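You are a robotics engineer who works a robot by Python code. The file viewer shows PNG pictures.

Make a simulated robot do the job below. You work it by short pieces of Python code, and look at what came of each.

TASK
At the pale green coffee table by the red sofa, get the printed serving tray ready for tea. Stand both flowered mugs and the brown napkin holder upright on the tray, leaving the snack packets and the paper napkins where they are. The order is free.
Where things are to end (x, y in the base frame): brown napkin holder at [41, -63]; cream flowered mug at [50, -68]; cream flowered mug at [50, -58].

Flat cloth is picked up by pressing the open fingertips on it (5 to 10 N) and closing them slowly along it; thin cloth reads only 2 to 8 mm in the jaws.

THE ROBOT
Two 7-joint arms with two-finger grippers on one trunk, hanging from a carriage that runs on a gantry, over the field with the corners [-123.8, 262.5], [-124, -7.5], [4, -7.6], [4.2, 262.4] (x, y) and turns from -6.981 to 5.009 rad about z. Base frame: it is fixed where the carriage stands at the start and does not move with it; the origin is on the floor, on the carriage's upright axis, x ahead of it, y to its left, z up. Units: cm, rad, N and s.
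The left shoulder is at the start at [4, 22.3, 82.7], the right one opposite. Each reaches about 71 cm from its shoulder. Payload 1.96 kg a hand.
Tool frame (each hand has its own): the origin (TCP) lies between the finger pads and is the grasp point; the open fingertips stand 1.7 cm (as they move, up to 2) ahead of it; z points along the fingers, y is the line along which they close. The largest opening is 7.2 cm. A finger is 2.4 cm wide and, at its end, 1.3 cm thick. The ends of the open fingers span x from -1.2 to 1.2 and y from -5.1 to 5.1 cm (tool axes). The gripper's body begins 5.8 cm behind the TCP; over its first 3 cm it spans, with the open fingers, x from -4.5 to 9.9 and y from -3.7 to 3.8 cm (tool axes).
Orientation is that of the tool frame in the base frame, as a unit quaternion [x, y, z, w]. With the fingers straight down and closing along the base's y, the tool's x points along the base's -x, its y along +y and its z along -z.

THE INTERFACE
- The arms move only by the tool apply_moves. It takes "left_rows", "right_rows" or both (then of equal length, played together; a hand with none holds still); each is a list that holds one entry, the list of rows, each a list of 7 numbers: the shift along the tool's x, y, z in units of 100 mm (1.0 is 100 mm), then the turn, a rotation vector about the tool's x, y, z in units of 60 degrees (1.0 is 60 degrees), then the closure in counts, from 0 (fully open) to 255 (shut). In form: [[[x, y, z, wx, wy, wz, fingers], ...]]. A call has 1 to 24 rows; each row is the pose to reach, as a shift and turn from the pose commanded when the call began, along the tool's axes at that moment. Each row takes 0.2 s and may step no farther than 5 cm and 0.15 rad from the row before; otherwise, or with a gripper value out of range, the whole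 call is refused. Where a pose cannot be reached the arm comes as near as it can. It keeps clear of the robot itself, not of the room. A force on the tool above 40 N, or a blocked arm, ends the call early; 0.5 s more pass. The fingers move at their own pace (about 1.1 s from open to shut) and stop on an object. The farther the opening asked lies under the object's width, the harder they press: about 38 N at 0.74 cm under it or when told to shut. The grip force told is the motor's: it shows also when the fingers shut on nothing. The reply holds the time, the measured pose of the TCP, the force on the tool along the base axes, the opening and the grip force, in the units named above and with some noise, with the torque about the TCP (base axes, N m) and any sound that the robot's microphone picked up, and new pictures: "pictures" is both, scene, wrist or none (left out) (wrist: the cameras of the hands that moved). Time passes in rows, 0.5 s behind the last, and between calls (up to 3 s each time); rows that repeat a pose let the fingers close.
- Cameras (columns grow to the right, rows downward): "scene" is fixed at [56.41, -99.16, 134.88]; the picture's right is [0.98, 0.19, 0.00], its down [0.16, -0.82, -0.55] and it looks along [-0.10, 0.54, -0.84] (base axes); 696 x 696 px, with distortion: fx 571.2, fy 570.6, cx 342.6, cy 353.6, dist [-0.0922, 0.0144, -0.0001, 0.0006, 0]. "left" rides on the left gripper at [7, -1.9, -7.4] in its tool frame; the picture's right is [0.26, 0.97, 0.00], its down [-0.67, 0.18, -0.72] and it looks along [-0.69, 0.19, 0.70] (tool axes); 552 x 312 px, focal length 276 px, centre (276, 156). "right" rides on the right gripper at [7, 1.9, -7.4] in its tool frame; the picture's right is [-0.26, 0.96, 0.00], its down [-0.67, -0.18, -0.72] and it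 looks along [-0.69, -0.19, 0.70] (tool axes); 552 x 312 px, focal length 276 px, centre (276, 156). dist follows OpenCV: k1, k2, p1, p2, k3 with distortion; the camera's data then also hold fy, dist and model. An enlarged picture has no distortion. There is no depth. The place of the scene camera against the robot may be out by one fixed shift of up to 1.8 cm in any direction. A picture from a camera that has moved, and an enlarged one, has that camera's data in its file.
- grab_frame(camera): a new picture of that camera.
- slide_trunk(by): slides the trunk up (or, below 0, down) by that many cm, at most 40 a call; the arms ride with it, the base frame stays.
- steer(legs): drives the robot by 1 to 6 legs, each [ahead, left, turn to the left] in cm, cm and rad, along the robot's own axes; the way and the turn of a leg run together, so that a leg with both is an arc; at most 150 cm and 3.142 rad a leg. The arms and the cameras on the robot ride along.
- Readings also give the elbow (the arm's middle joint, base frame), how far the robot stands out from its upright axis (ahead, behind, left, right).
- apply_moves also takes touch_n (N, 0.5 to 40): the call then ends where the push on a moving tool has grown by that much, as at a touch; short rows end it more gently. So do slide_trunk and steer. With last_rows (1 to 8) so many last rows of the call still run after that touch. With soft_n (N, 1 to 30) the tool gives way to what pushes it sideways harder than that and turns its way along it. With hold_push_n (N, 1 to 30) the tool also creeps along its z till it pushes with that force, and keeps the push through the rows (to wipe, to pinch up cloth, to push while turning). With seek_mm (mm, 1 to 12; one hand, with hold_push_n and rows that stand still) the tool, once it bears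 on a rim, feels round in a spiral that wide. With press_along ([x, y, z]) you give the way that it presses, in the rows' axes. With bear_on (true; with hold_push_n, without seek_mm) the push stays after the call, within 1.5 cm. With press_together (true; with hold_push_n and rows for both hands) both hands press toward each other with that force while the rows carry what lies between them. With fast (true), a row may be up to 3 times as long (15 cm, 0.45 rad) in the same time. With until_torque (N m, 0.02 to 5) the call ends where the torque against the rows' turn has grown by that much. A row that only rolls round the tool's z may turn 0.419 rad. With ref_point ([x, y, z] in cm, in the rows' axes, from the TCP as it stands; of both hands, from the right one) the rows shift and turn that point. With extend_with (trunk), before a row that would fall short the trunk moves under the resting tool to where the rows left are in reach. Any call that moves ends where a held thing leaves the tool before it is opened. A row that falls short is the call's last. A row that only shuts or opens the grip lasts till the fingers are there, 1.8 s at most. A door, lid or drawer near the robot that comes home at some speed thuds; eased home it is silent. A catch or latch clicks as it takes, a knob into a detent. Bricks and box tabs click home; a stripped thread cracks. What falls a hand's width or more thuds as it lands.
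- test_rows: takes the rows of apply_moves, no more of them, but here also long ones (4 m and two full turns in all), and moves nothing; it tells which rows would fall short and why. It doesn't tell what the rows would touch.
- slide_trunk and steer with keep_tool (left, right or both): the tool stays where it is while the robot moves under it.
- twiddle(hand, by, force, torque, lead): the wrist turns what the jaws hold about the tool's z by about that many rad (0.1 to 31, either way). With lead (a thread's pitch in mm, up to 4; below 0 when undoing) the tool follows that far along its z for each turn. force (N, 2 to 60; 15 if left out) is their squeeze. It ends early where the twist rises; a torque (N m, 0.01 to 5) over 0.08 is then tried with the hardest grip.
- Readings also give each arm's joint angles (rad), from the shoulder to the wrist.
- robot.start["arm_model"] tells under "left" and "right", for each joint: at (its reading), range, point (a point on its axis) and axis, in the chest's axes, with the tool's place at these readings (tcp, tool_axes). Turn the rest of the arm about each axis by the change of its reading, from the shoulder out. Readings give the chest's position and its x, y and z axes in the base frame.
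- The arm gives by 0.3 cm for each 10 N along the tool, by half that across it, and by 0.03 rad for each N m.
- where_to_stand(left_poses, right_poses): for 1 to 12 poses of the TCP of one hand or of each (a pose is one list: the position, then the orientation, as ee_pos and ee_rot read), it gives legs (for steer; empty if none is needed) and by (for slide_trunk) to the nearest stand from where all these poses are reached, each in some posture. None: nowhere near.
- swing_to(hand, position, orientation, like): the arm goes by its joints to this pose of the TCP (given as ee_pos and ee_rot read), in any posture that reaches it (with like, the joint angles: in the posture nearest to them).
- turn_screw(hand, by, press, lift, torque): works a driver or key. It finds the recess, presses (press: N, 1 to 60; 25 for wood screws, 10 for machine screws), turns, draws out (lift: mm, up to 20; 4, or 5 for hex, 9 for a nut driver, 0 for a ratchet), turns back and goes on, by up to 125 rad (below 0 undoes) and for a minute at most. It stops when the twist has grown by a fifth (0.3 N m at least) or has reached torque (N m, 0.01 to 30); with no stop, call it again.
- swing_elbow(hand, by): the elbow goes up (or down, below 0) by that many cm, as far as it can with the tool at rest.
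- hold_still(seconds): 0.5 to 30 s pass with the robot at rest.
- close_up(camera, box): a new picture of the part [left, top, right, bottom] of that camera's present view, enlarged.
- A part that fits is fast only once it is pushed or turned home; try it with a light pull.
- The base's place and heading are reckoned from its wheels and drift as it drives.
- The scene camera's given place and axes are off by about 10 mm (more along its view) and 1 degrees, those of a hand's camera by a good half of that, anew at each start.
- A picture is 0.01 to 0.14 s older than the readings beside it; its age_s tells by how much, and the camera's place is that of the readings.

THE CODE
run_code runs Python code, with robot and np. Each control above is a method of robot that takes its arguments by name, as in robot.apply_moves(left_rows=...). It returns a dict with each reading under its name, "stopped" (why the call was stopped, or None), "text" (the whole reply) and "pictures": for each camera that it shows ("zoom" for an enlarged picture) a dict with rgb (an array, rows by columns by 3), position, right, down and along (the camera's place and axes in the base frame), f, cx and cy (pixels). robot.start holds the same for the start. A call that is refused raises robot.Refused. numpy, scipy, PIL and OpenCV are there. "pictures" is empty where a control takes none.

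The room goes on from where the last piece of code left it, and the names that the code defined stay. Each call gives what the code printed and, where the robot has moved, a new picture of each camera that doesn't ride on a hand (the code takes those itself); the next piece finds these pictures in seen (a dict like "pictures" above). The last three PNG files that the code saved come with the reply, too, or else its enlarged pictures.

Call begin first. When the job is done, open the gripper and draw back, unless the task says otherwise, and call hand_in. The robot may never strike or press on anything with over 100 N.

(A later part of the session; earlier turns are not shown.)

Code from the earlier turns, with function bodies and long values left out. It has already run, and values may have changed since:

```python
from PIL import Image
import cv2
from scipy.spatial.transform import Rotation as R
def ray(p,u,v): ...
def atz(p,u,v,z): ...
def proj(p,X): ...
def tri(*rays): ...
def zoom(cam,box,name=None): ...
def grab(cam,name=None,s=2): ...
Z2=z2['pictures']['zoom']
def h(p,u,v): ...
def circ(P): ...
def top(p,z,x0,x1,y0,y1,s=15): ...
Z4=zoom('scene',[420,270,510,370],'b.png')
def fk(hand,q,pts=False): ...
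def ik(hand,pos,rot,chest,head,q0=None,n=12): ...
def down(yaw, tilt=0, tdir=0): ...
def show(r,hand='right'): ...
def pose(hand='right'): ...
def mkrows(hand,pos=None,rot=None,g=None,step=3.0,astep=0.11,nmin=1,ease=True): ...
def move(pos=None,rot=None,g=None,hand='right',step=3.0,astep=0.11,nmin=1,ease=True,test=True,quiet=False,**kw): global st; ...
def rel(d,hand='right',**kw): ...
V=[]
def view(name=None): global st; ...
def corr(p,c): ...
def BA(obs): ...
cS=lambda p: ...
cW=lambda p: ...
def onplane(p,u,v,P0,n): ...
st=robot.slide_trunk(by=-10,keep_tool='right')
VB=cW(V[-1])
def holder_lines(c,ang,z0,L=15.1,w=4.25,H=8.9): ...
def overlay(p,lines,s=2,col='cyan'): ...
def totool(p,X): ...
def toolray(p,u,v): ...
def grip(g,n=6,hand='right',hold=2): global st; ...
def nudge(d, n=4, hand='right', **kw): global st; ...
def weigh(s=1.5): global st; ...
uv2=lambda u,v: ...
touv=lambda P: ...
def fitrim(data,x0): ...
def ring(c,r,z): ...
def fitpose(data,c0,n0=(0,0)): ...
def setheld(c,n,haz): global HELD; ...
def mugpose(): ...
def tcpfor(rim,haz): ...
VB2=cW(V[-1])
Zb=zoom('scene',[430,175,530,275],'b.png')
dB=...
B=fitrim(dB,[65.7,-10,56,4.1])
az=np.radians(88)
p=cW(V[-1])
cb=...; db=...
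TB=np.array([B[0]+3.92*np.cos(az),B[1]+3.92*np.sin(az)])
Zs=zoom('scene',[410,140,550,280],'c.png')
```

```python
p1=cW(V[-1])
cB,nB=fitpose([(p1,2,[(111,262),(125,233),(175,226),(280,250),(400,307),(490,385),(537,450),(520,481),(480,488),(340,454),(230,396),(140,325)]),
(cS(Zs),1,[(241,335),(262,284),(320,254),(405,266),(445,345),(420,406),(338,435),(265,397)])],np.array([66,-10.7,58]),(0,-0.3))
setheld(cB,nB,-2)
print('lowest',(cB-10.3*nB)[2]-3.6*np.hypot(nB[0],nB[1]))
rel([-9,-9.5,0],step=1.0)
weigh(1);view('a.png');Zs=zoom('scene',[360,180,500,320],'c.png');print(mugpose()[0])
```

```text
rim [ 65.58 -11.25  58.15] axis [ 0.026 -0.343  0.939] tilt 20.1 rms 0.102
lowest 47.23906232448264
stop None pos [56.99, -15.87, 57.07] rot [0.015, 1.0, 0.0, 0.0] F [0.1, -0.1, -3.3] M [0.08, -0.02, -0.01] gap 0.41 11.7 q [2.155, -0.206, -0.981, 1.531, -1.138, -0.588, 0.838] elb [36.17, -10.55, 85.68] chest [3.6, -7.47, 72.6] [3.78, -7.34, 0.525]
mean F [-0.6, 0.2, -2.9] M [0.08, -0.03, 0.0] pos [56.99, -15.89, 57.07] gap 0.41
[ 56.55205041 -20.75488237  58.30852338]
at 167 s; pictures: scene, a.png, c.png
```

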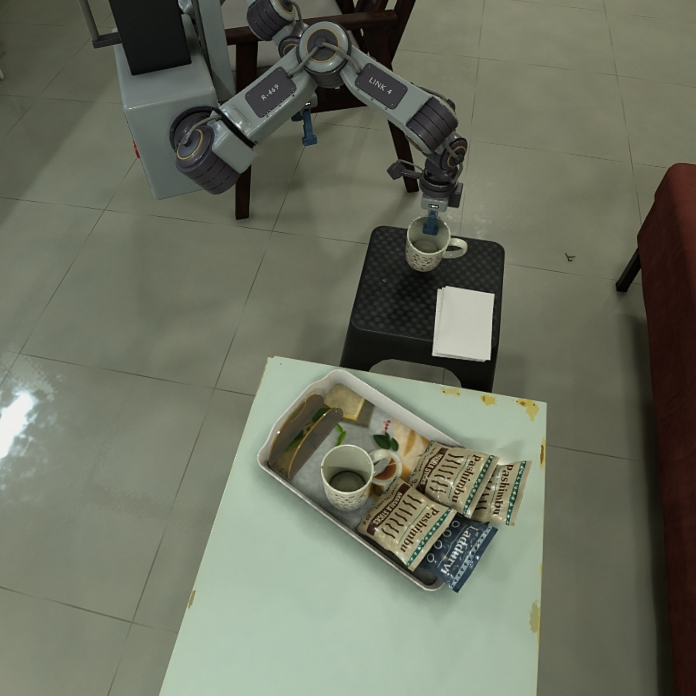

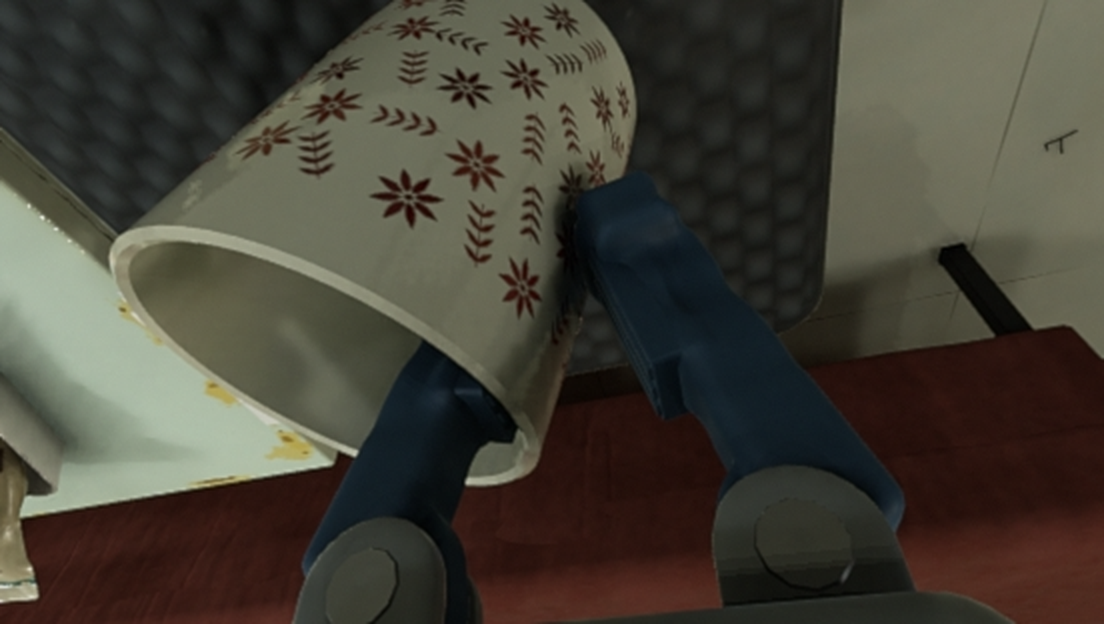

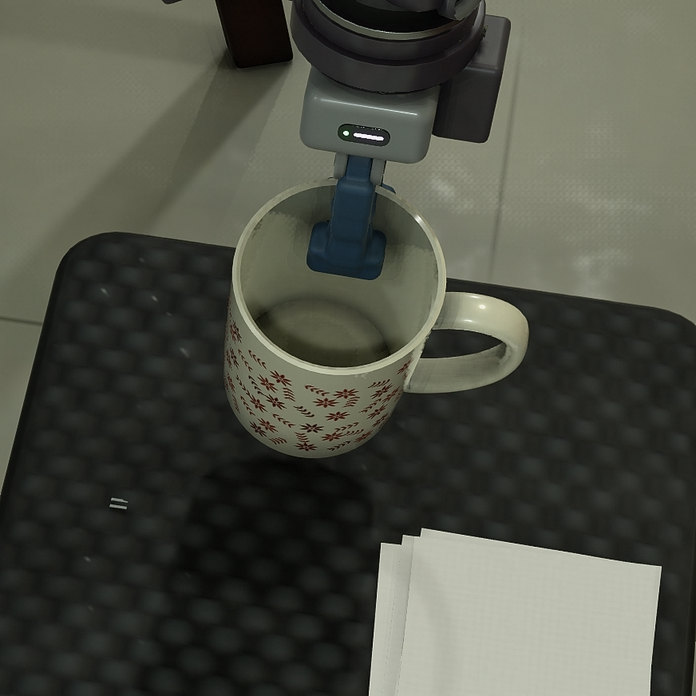

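```python
nudge([0,0,-1.8],10,touch_n=2.5)
p0=pose()[0];dz=p0[2]-53.8;print(dz)
nudge([0,2.4,-dz],14,touch_n=6)
weigh(1);view('a.png');Zs=zoom('scene',[360,180,500,320],'c.png')
```

```text
stop stopped in row 10 (right hand): the force on the tool changed by as much as was asked; the commanded pose now lies on the row's line, as far along as the tool got pos [56.97, -15.87, 55.42] rot [0.015, 1.0, -0.001, 0.0] F [0.2, 0.0, -2.7] M [0.07, 0.05, 0.01] gap 0.41 11.6 q [2.121, -0.209, -0.969, 1.541, -1.11, -0.552, 0.826] elb [36.04, -10.73, 84.77] chest [3.6, -7.47, 72.59] [3.78, -7.34, 0.525]
1.6200000000000045
stop None pos [56.92, -13.52, 53.85] rot [0.015, 1.0, -0.003, 0.0] F [-0.2, -0.3, -0.6] M [0.01, -0.03, -0.01] gap 0.29 11.4 q [2.087, -0.237, -0.913, 1.508, -1.075, -0.534, 0.885] elb [36.33, -9.82, 84.15] chest [3.62, -7.48, 72.6] [3.78, -7.34, 0.525]
mean F [0.2, -0.8, 0.1] M [-0.02, -0.07, -0.02] pos [56.9, -13.52, 53.84] gap 0.29
at 175 s; pictures: scene, a.png, c.png
```

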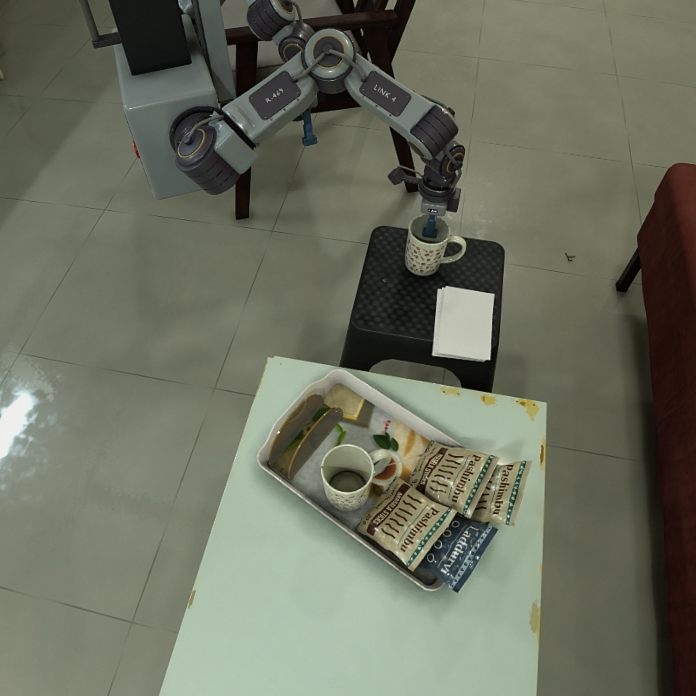

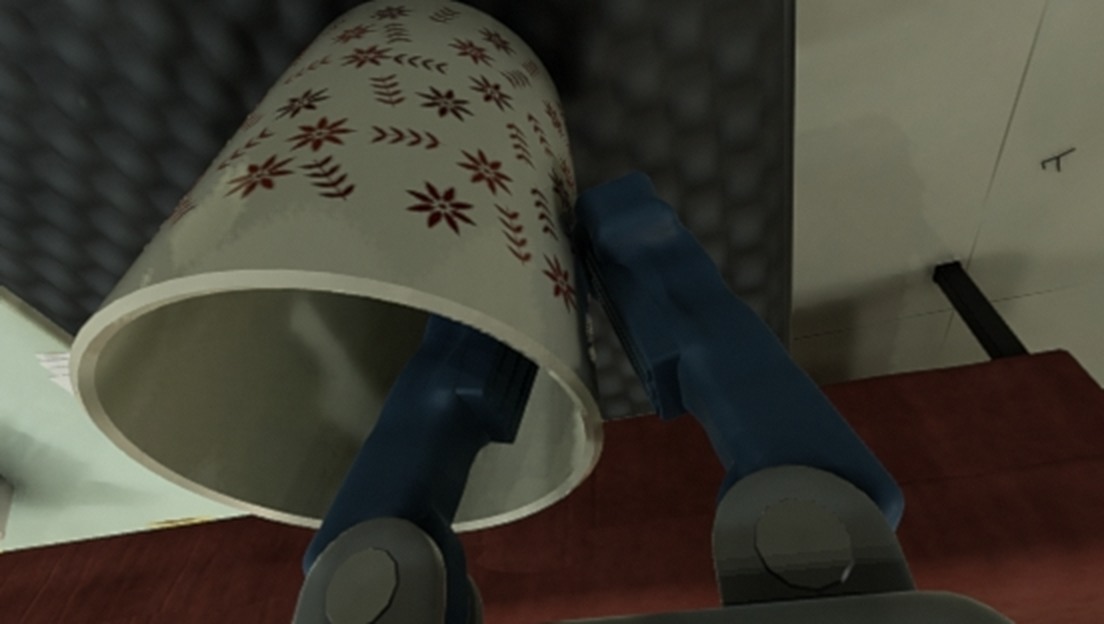

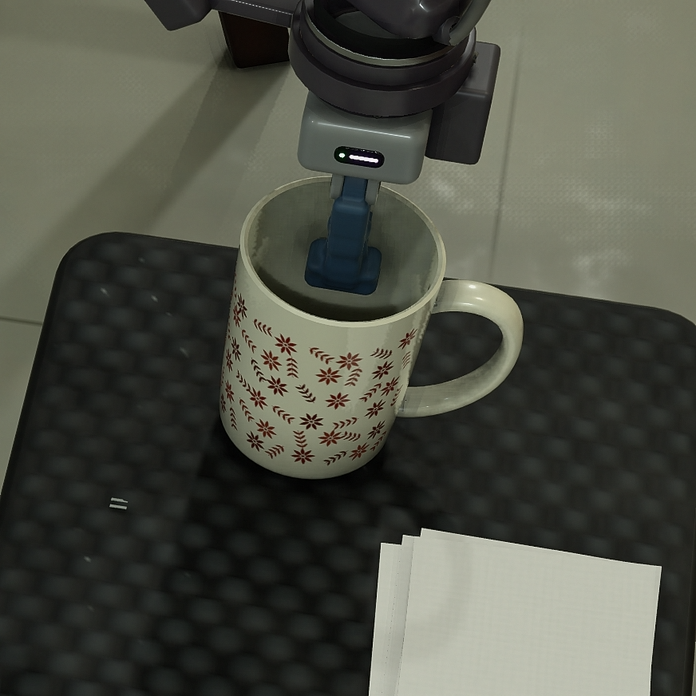

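```python
grip(205,1,hold=2)
nudge([0,0,-0.15],2)
grip(255,1,hold=4)
weigh(1);view('a.png')
```

```text
stop None pos [57.03, -13.45, 53.65] rot [0.015, 1.0, 0.001, 0.0] F [-0.2, -0.1, -0.3] M [-0.02, 0.02, -0.04] gap 1.4 0.0 q [2.087, -0.236, -0.913, 1.511, -1.075, -0.529, 0.881] elb [36.33, -9.82, 84.15] chest [3.63, -7.47, 72.6] [3.78, -7.34, 0.525]
stop None pos [56.91, -13.55, 53.73] rot [0.015, 1.0, 0.001, 0.0] F [-0.1, 0.3, -0.5] M [0.04, 0.04, 0.02] gap 1.4 0.0 q [2.086, -0.236, -0.911, 1.511, -1.073, -0.527, 0.881] elb [36.47, -9.81, 84.22] chest [3.63, -7.47, 72.6] [3.78, -7.34, 0.525]
stop None pos [56.94, -13.54, 53.63] rot [0.015, 1.0, 0.001, 0.0] F [0.7, 0.3, 0.3] M [0.0, -0.02, 0.0] gap 0.43 35.6 q [2.084, -0.234, -0.913, 1.511, -1.072, -0.525, 0.878] elb [36.47, -9.81, 84.22] chest [3.62, -7.47, 72.6] [3.78, -7.34, 0.525]
mean F [0.1, 0.6, -0.4] M [-0.06, 0.01, -0.01] pos [56.94, -13.54, 53.63] gap 0.43
at 180 s; pictures: scene, a.png
```

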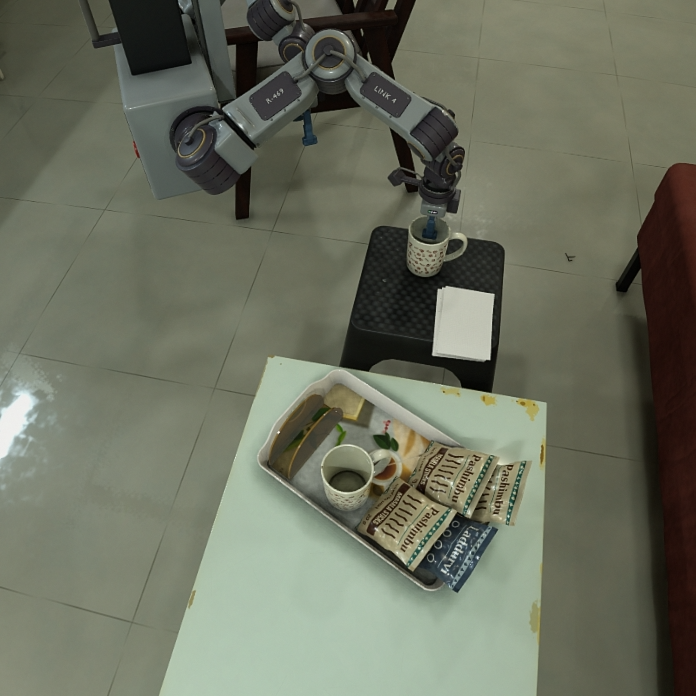

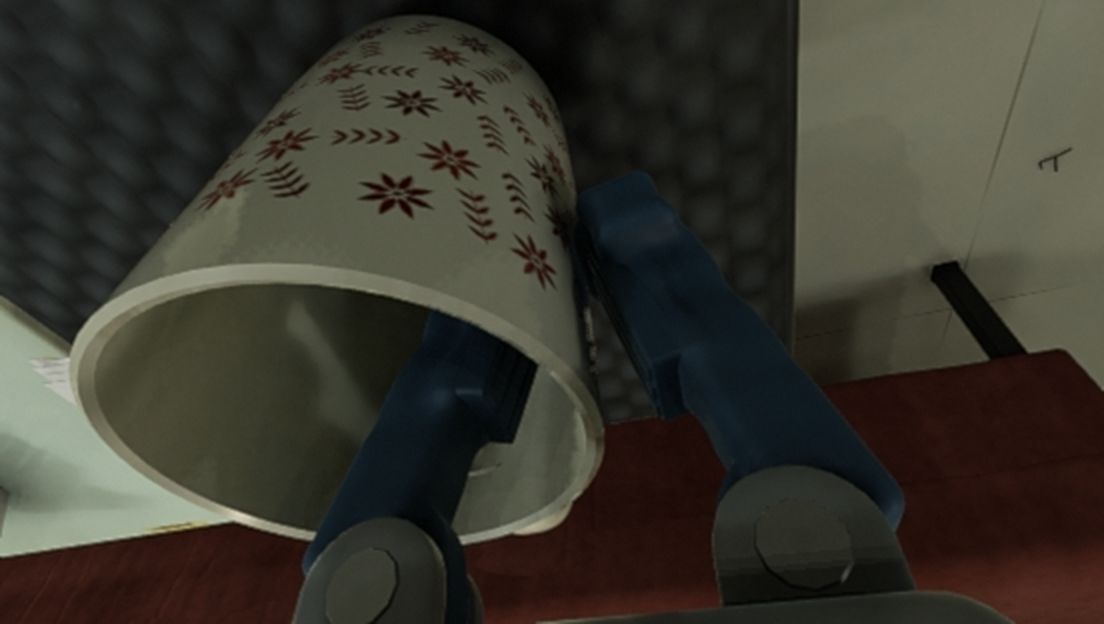

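```python
nudge([0,0,4],8)
weigh(1)
r=R.from_rotvec(np.radians([-8,0,0]))*pose()[1]
move(pose()[0]+[-1,-3,2],r,step=1.0,astep=0.04)
weigh(1);view('a.png');Zs=zoom('scene',[360,180,500,320],'c.png')
```

```text
stop None pos [57.1, -13.56, 57.55] rot [0.015, 1.0, 0.002, 0.0] F [-0.3, 0.5, -2.3] M [0.09, 0.03, -0.03] gap 0.43 35.9 q [2.18, -0.22, -0.916, 1.492, -1.122, -0.625, 0.908] elb [35.47, -10.46, 86.09] chest [3.61, -7.47, 72.6] [3.78, -7.34, 0.525]
mean F [1.5, -0.4, -1.9] M [0.09, 0.02, -0.03] pos [57.08, -13.55, 57.57] gap 0.43
stop None pos [55.94, -16.36, 59.45] rot [0.015, 0.998, -0.068, 0.004] F [-0.7, 0.9, -2.1] M [0.04, 0.02, -0.03] gap 0.43 35.4 q [2.203, -0.3, -1.005, 1.569, -1.105, -0.702, 0.848] elb [33.91, -9.48, 86.89] chest [3.6, -7.47, 72.6] [3.78, -7.34, 0.525]
mean F [-0.8, 0.0, -2.6] M [0.09, 0.03, -0.02] pos [55.92, -16.34, 59.45] gap 0.43
at 186 s; pictures: scene, a.png, c.png
```

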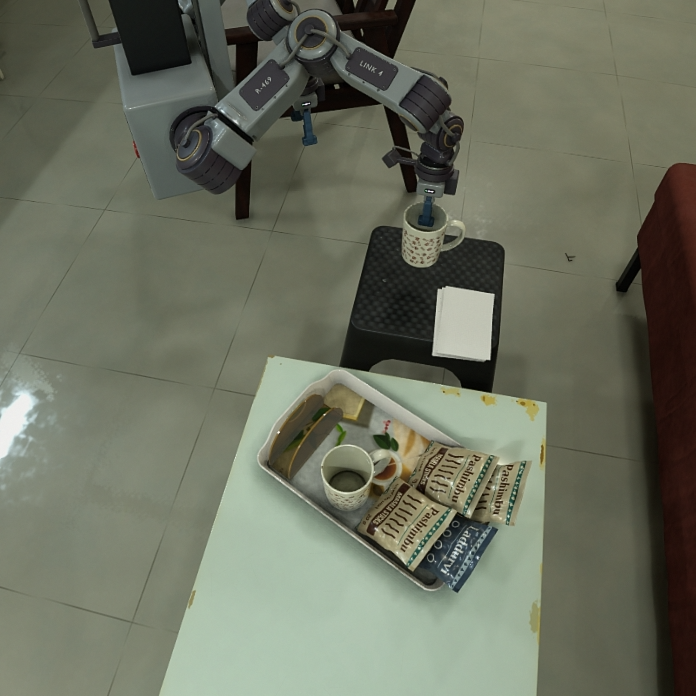

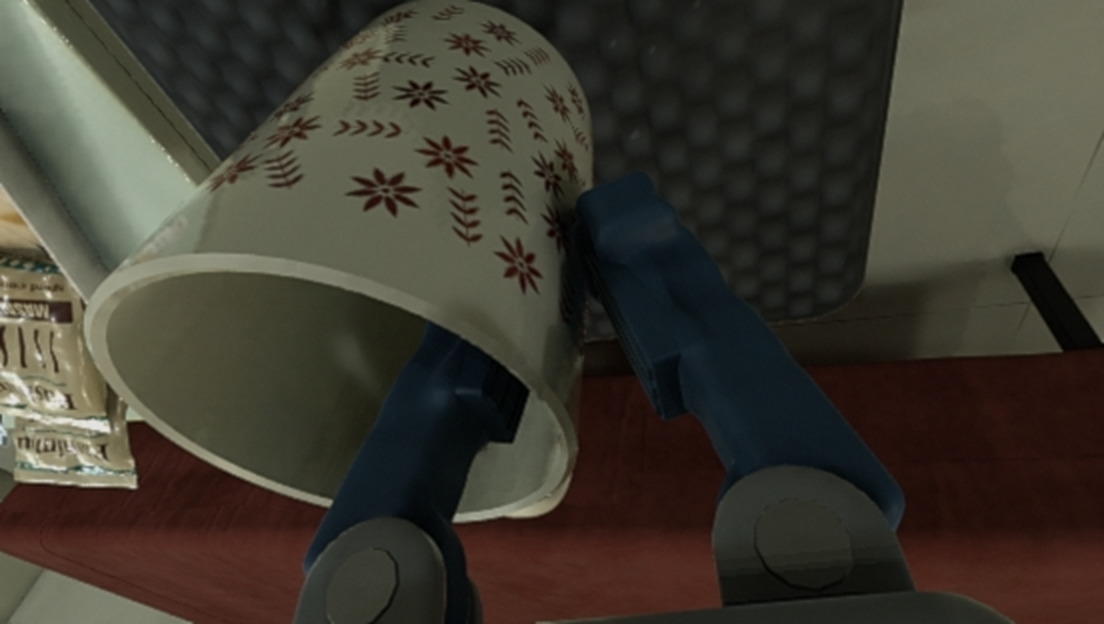

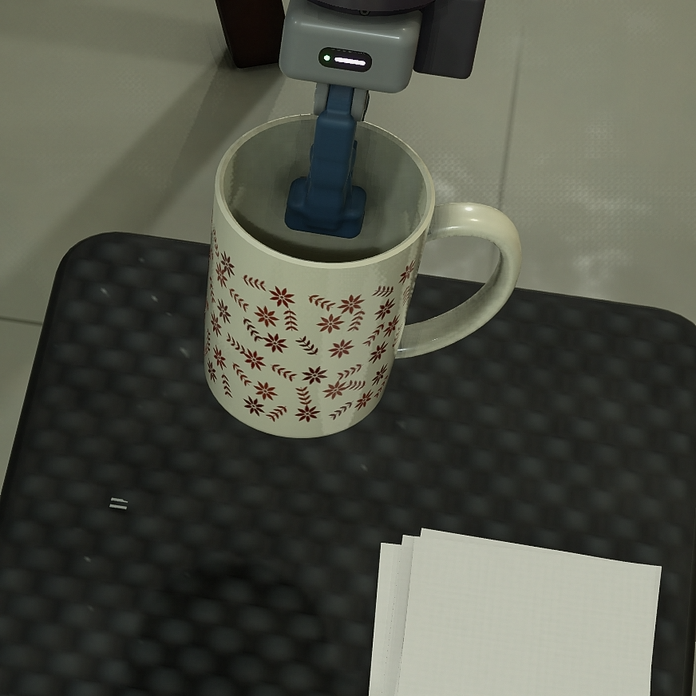

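```python
p1=cW(V[-1])
wp=[(84,325),(115,275),(200,253),(330,265),(450,310),(545,378),(578,450),(550,497),(470,522),(320,506),(200,460),(115,393)]
cB,nB=fitpose([(p1,2,wp),(cS(Zs),1,[(214,182),(240,137),(300,114),(400,141),(435,198),(410,247),(330,271),(245,241)])],np.array([56,-20.5,62]))
fitpose([(p1,2,wp)],cB)
hp=atz(cS(Zs),492,214,cB[2]-1.0);haz=np.degrees(np.arctan2(*(hp-cB)[1::-1]));print('handle',haz)
setheld(cB,nB,haz)
M2=np.array([50.5,-57.6])
move(*tcpfor([54,-32,65.5],10),step=2)
move(*tcpfor([M2[0],M2[1],65],10),step=2)
print(mugpose()[0]);view('a.png');Zs=zoom('scene',[260,350,420,510],'c.png')
```

```text
rim [ 55.6  -20.47  62.16] axis [-0.009 -0.001  1.   ] tilt 0.5 rms 0.154
rim [ 55.86 -20.43  62.1 ] axis [-0.001  0.018  1.   ] tilt 1.0 rms 0.017
handle 9.370327047349031
stop None pos [54.2, -27.9, 62.79] rot [0.01, 0.998, -0.069, -0.004] F [0.1, 0.7, -2.5] M [0.12, 0.06, -0.03] gap 0.43 36.2 q [2.244, -0.164, -1.274, 1.716, -1.148, -0.707, 0.48] elb [35.35, -13.06, 88.35] chest [3.6, -7.46, 72.55] [3.78, -7.34, 0.525]
stop None pos [50.72, -53.41, 62.37] rot [0.01, 0.997, -0.071, 0.0] F [-0.5, 0.8, -2.3] M [0.07, 0.02, 0.0] gap 0.43 36.3 q [2.339, 0.539, -1.59, 1.368, -1.094, -0.712, -0.031] elb [38.63, -30.92, 87.1] chest [3.54, -7.48, 72.64] [3.78, -7.34, 0.525]
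[ 50.46676628 -57.52418085  65.10420283]
at 194 s; pictures: scene, a.png, c.png
```

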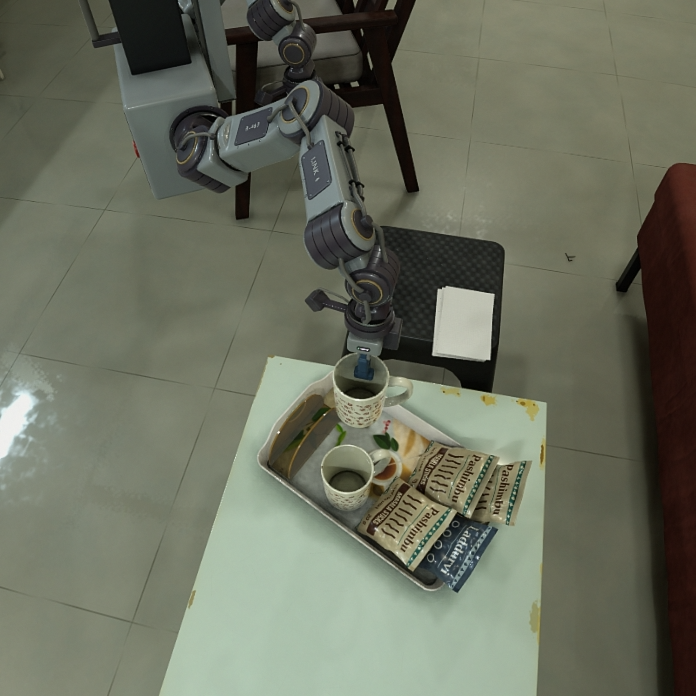

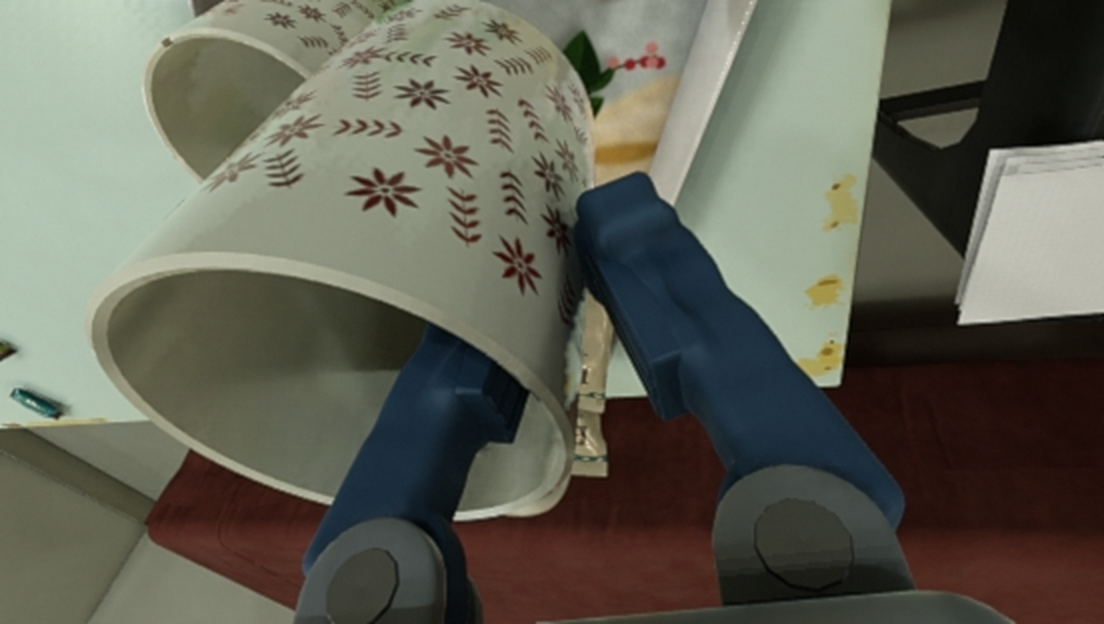

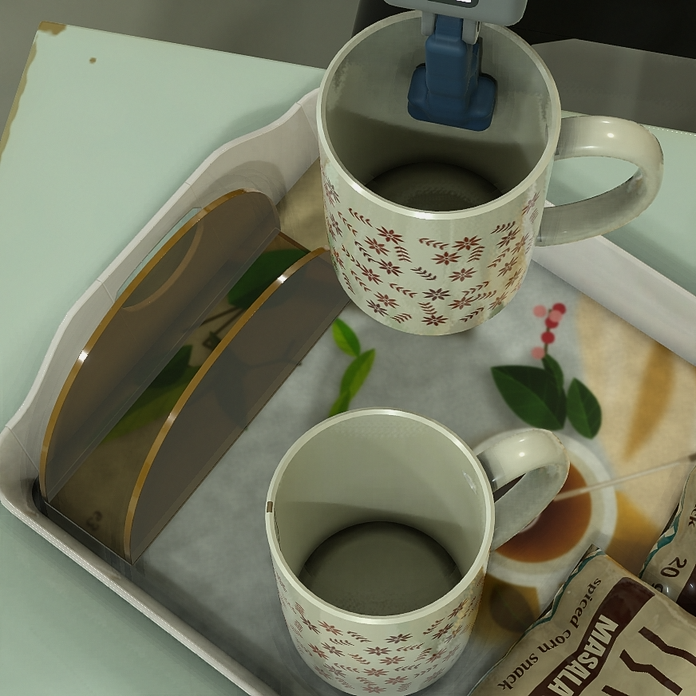

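```python
cs_,d_=circ([atz(cS(Zs),u,v,mugpose()[0][2]) for u,v in [(316,110),(345,45),(400,13),(530,45),(561,115),(530,185),(435,219),(345,178)]]);print('scene rim',cs_,d_,touv(cs_))
p1=cW(V[-1])
cB,nB=fitpose([(p1,2,[(87,325),(117,274),(200,252),(330,264),(450,311),(543,378),(574,450),(548,495),(470,520),(320,503),(200,457),(118,392)])],mugpose()[0]);print(touv(cB))
move(*tcpfor([M2[0],M2[1],59],10),step=1.2,touch_n=2.5)
if not st['stopped']: move(*tcpfor([M2[0],M2[1],54.0],10),step=1.2,touch_n=2.5)
c=mugpose()[0];print(c,touv(c));view('a.png');Zs=zoom('scene',[260,350,420,510])
overlay(cS(Zs),[ring(c,4.1,c[2]),ring(c,3.6,42.35)],s=1).save('c.png')
```

```text
scene rim [ 50.37 -57.45] 8.09 [10.15 13.01]
rim [ 50.68 -57.46  64.8 ] axis [0.002 0.019 1.   ] tilt 1.1 rms 0.027
[10.44 13.13]
stop None pos [50.83, -53.57, 56.37] rot [0.01, 0.998, -0.067, 0.0] F [-0.1, 0.0, -3.2] M [0.15, 0.0, 0.02] gap 0.43 35.7 q [2.197, 0.588, -1.478, 1.421, -1.018, -0.567, -0.077] elb [40.66, -31.34, 84.12] chest [3.54, -7.47, 72.64] [3.78, -7.34, 0.525]
stop None pos [50.77, -53.53, 51.25] rot [0.01, 0.998, -0.067, 0.0] F [0.2, -0.7, -2.9] M [0.13, -0.03, -0.02] gap 0.43 35.7 q [2.08, 0.635, -1.356, 1.426, -0.944, -0.464, -0.089] elb [41.53, -31.55, 81.7] chest [3.54, -7.47, 72.64] [3.78, -7.34, 0.525]
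[ 50.51663137 -57.66624917  53.95068948] [10.37 12.87]
at 200 s; pictures: scene, a.png, c.png
```

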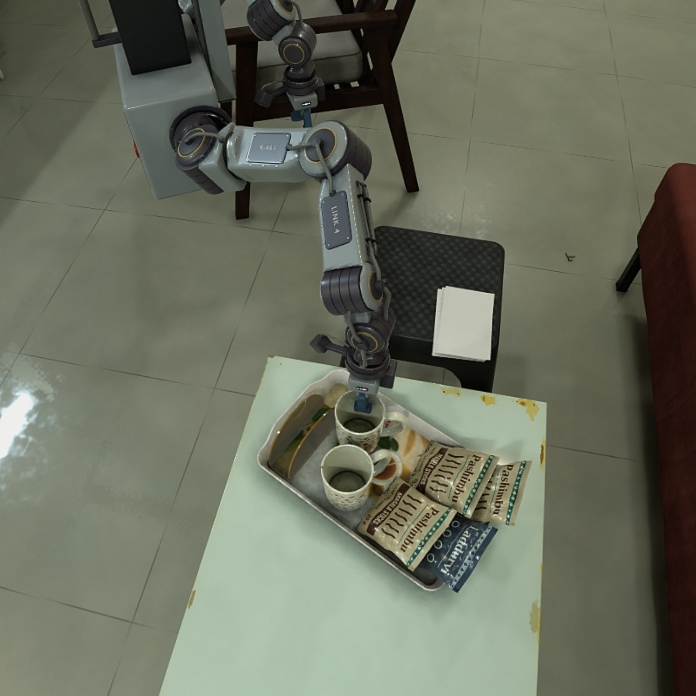

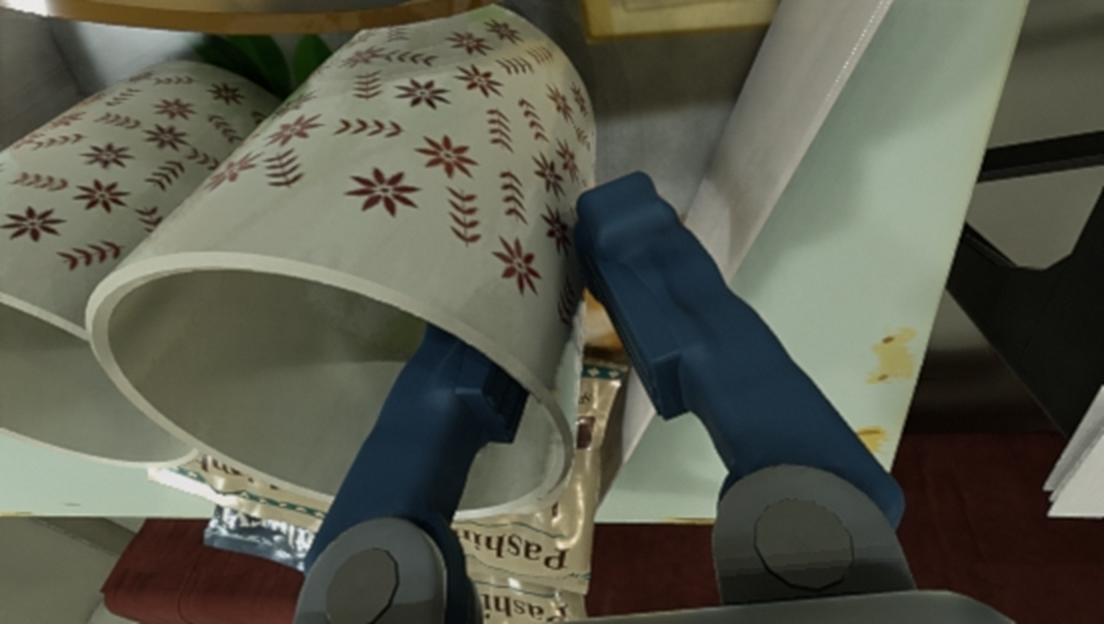

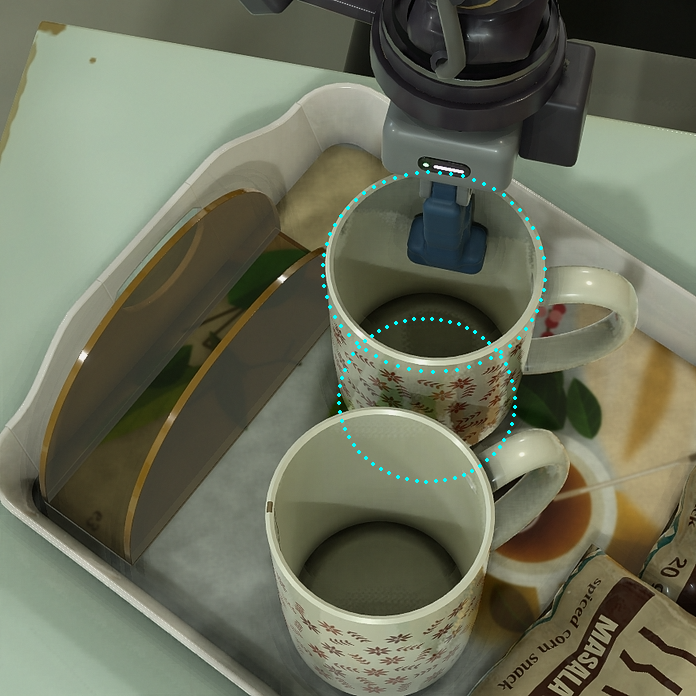

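```python
weigh(1)
nudge([0,0,-2.0],22,touch_n=2.5)
F=weigh(1.2)
for i in range(5):
    if F[2]>-1.0:break
    nudge([0,0,-0.1],2)
    F=weigh(1.0)
print(mugpose()[0]);view('a.png');Zs=zoom('scene',[260,350,420,510],'c.png')
```

```text
mean F [-0.2, 0.3, -2.5] M [0.11, 0.01, -0.02] pos [50.76, -53.55, 51.25] gap 0.43
stop stopped in row 18 (right hand): the force on the tool changed by as much as was asked; the commanded pose now lies on the row's line, as far along as the tool got pos [50.76, -53.36, 49.92] rot [0.01, 0.998, -0.067, 0.0] F [-0.6, -0.1, -3.0] M [0.11, 0.02, -0.02] gap 0.43 36.1 q [2.049, 0.649, -1.321, 1.428, -0.923, -0.438, -0.094] elb [42.08, -31.5, 80.89] chest [3.54, -7.47, 72.64] [3.78, -7.34, 0.525]
mean F [0.3, -0.2, -2.0] M [0.07, 0.02, -0.02] pos [50.77, -53.36, 49.94] gap 0.43
stop None pos [50.76, -53.35, 49.91] rot [0.01, 0.998, -0.067, 0.0] F [-0.8, 1.0, -0.8] M [0.01, -0.06, -0.01] gap 0.43 36.3 q [2.047, 0.648, -1.321, 1.429, -0.922, -0.435, -0.096] elb [42.08, -31.5, 80.89] chest [3.55, -7.48, 72.65] [3.78, -7.34, 0.525]
mean F [-0.6, -0.4, -0.4] M [0.02, -0.03, -0.01] pos [50.76, -53.34, 49.91] gap 0.43
[ 50.51053319 -57.4604982   52.63502062]
at 208 s; pictures: scene, a.png, c.png
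```

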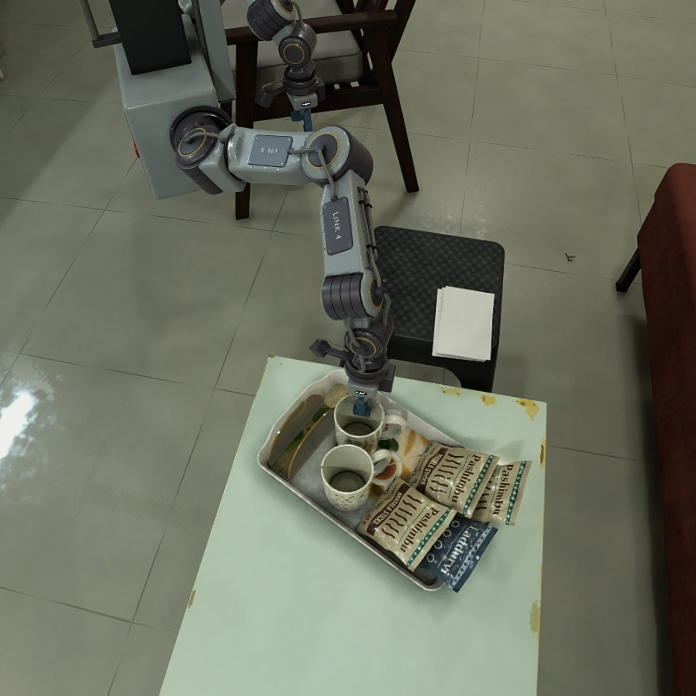

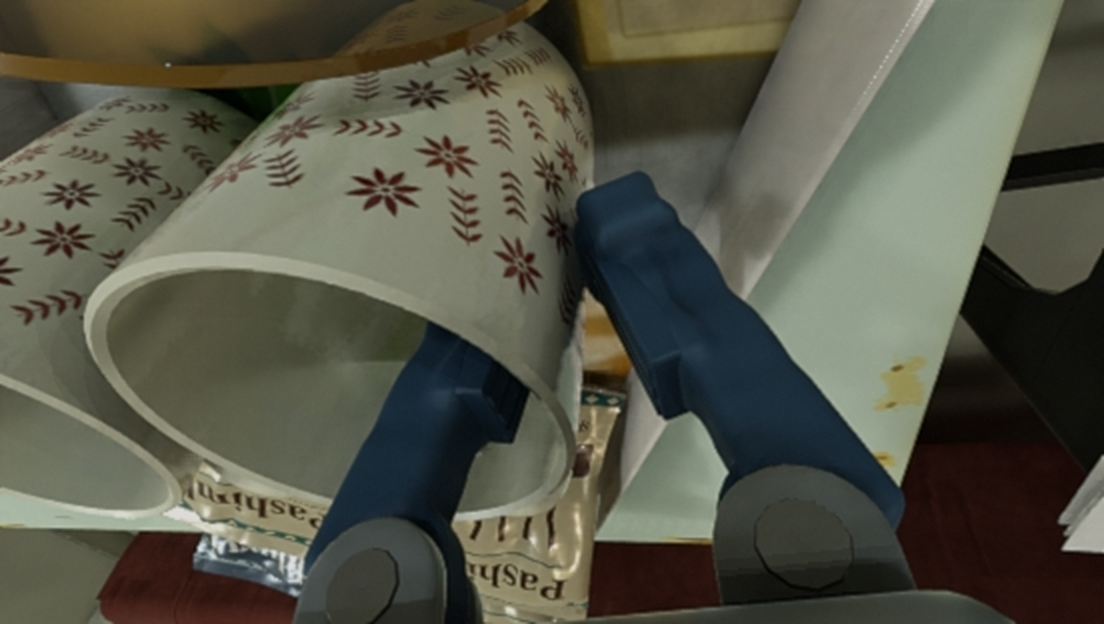

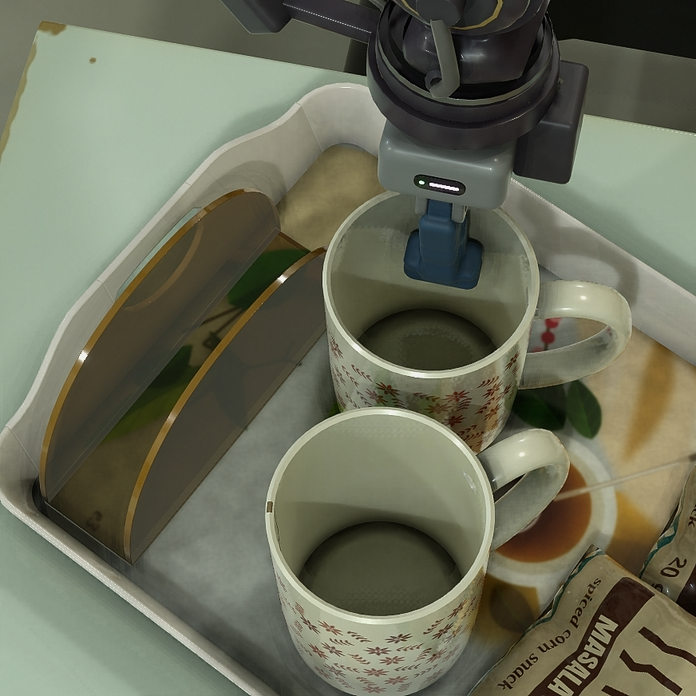

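```python
grip(165,4,hold=3)
rel([0,0,6],step=1.2,touch_n=3)
rel([-2,3,10],step=3)
move([37,-50,70],down(-25),g=0,step=3);view('a.png');VF=cW(V[-1])
move([38,-32,74],down(0),step=3.5)
weigh(3)
ZF=zoom('scene',[240,330,560,650],'b.png');ZG=zoom('scene',[250,360,420,530],'c.png')
```

```text
stop None pos [50.72, -53.43, 49.88] rot [0.009, 0.998, -0.07, 0.001] F [-0.5, 0.3, 0.0] M [-0.03, -0.02, -0.03] gap 2.51 0.0 q [2.046, 0.649, -1.319, 1.428, -0.92, -0.433, -0.096] elb [41.94, -31.68, 80.77] chest [3.57, -7.49, 72.64] [3.78, -7.34, 0.525]
stop None pos [50.83, -53.58, 55.9] rot [0.009, 0.998, -0.07, 0.001] F [0.0, 0.9, 0.1] M [0.03, 0.04, 0.04] gap 2.51 0.1 q [2.194, 0.588, -1.463, 1.433, -0.995, -0.557, -0.089] elb [40.84, -30.8, 83.98] chest [3.57, -7.49, 72.64] [3.78, -7.34, 0.525]
stop None pos [48.74, -50.69, 65.93] rot [0.009, 0.998, -0.07, 0.001] F [-0.6, 0.8, 1.4] M [-0.02, 0.0, 0.01] gap 2.51 0.1 q [2.396, 0.375, -1.658, 1.545, -1.115, -0.754, -0.08] elb [37.65, -27.68, 90.13] chest [3.56, -7.49, 72.64] [3.78, -7.34, 0.525]
stop None pos [37.05, -49.87, 70.13] rot [0.212, 0.977, 0.0, 0.0] F [0.3, 0.2, 0.7] M [0.02, 0.02, -0.03] gap 7.19 0.0 q [2.583, 0.278, -1.986, 1.841, -1.21, -0.906, 0.009] elb [33.2, -27.14, 93.96] chest [3.58, -7.49, 72.65] [3.78, -7.34, 0.525]
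stop None pos [38.2, -32.11, 73.9] rot [0.005, 1.0, 0.001, 0.001] F [0.3, 0.9, 0.2] M [0.0, 0.0, 0.02] gap 7.19 0.1 q [2.512, -0.342, -1.864, 2.171, -1.421, -1.054, 0.04] elb [27.56, -12.39, 93.87] chest [3.56, -7.49, 72.65] [3.78, -7.34, 0.525]
mean F [-0.1, 0.1, -0.4] M [0.0, 0.02, 0.0] pos [38.21, -32.12, 73.91] gap 7.19
at 222 s; pictures: scene, a.png, b.png, c.png
```

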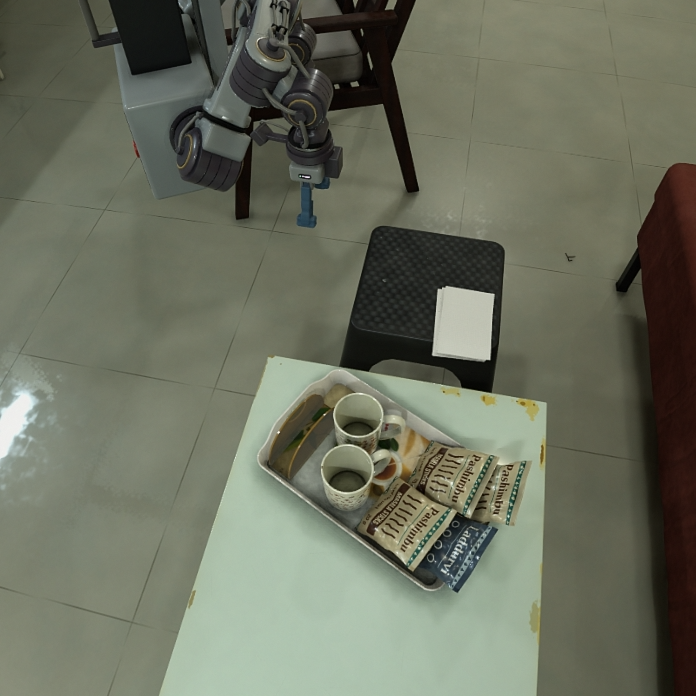

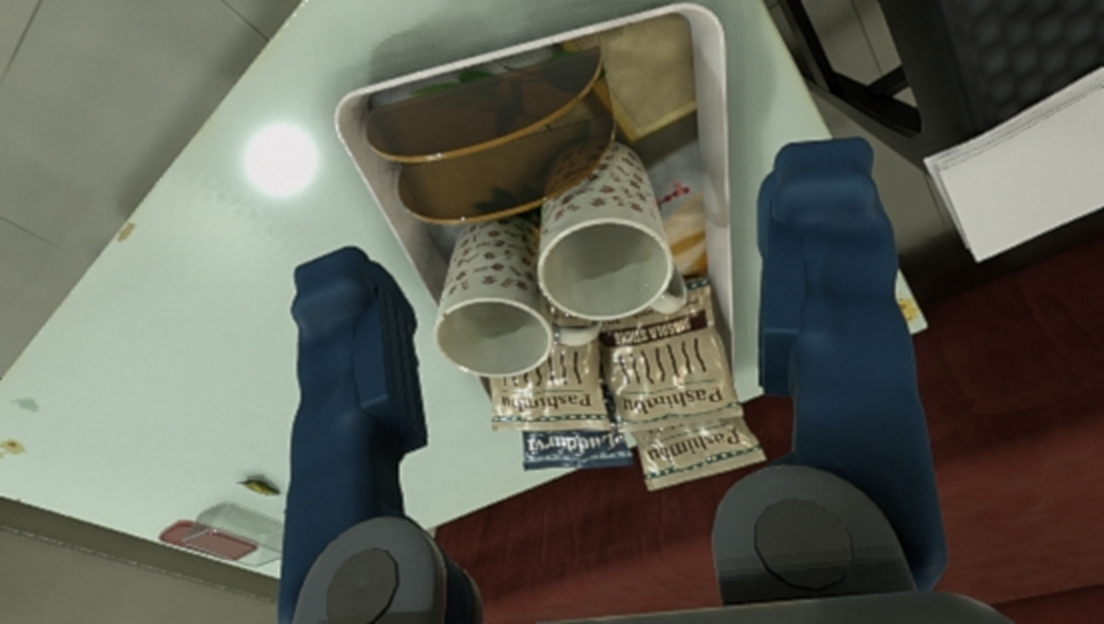

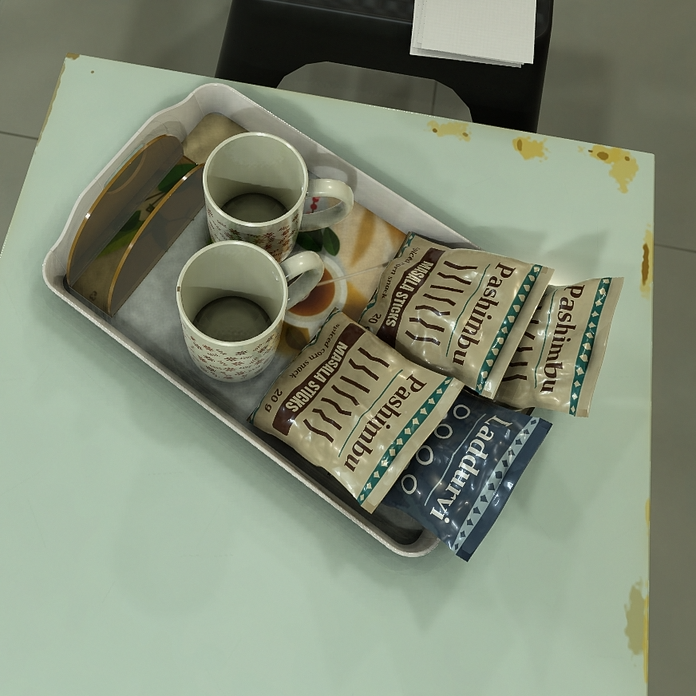

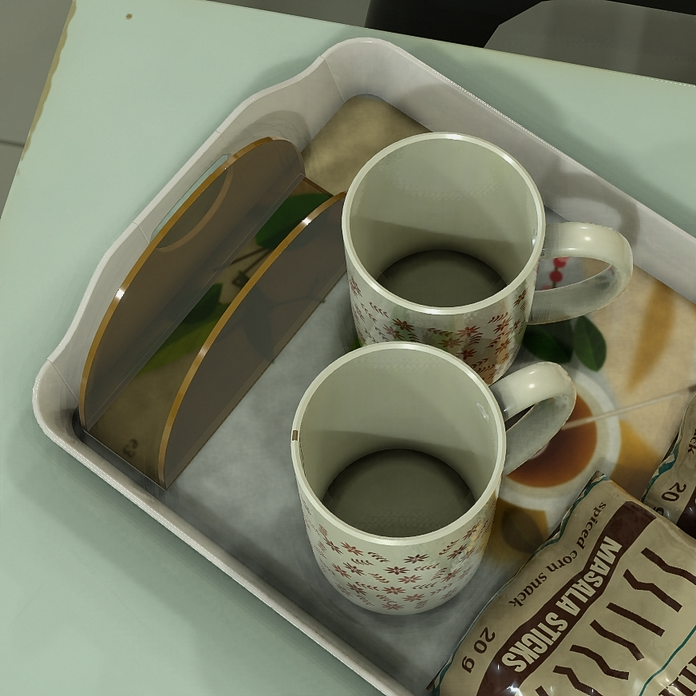

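```python
m1=fitrim([(VF,2,[(435,330),(490,298),(554,340),(500,377)]),(cS(ZG),1,[(291,437),(395,341),(506,445),(400,544)])],[50,-67,52.7,4.1])
m2=fitrim([(VF,2,[(538,270),(605,217),(673,265),(603,320)]),(cS(ZG),1,[(342,218),(440,131),(545,226),(445,315)])],[50,-58,52.7,4.1])
hc=uv2(3.13,7.72)
print('off',np.linalg.norm(m1[:2]-[50,-68]),np.linalg.norm(m2[:2]-[50,-58]),hc,np.linalg.norm(hc-[41,-63]))
def shift(a,b,box):
    g=lambda p:cv2.cvtColor(p['rgb'],cv2.COLOR_RGB2GRAY)[box[1]:box[3],box[0]:box[2]].astype('f4')
    return np.round(cv2.phaseCorrelate(g(a),g(b))[0],2)
print('packets px',shift(Z2,ZF,[330,330,470,500]),shift(Z2,ZF,[420,240,620,410]),shift(Z2,ZF,[420,420,560,560]))
Zn=zoom('scene',[420,270,510,370]);Image.fromarray(np.hstack([Z4['rgb'],Zn['rgb']])).save('a.png')
```

```text
[ 50.43 -66.67  52.51   4.05] [-0.08 -0.02  0.09  0.    0.1  -0.05 -0.06  0.02]
[ 50.31 -57.29  52.49   4.08] [-0.08  0.03  0.03  0.04  0.02 -0.02 -0.07  0.04]
off 1.3923713953014516 0.7769818735635007 [ 41.77951358 -59.30484288] 3.776483488859647
packets px [-0.14 -0.05] [-0.12  0.03] [-0.03 -0.05]
at 222 s; pictures: a.png
```

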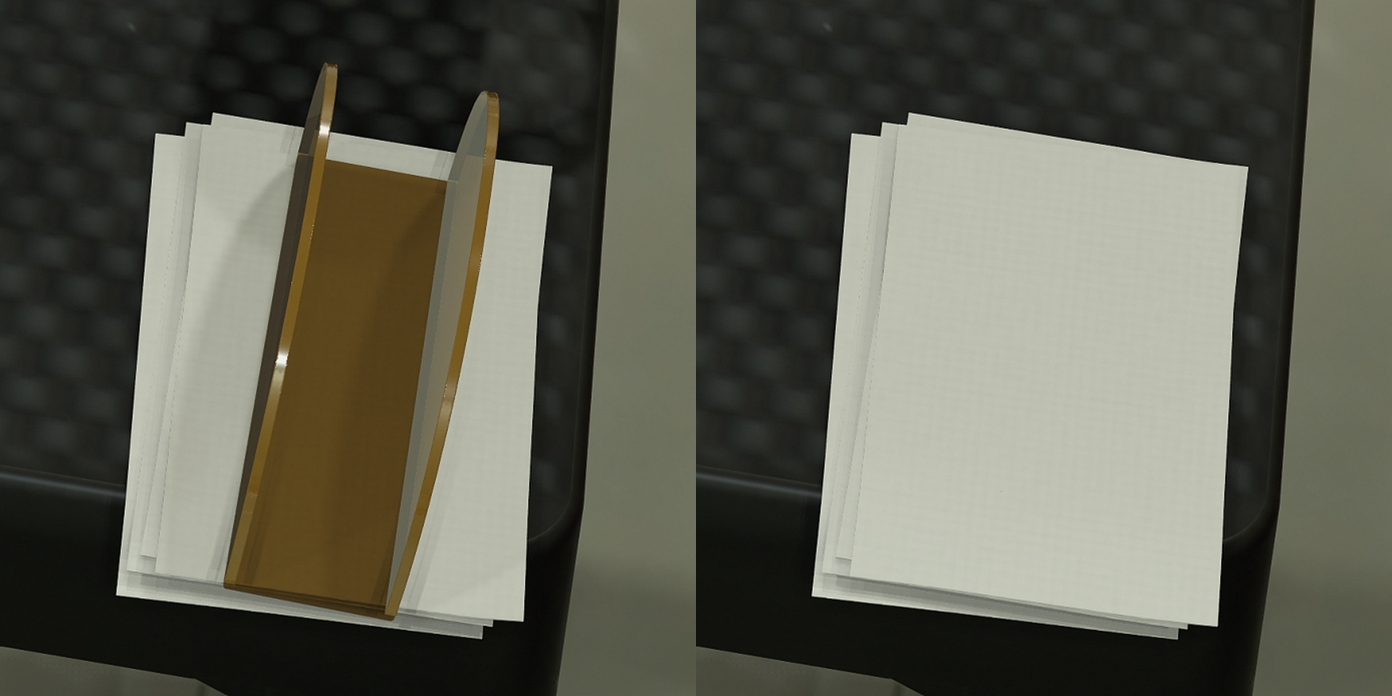

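Request:
hand_in()

```text
Handed in.
```

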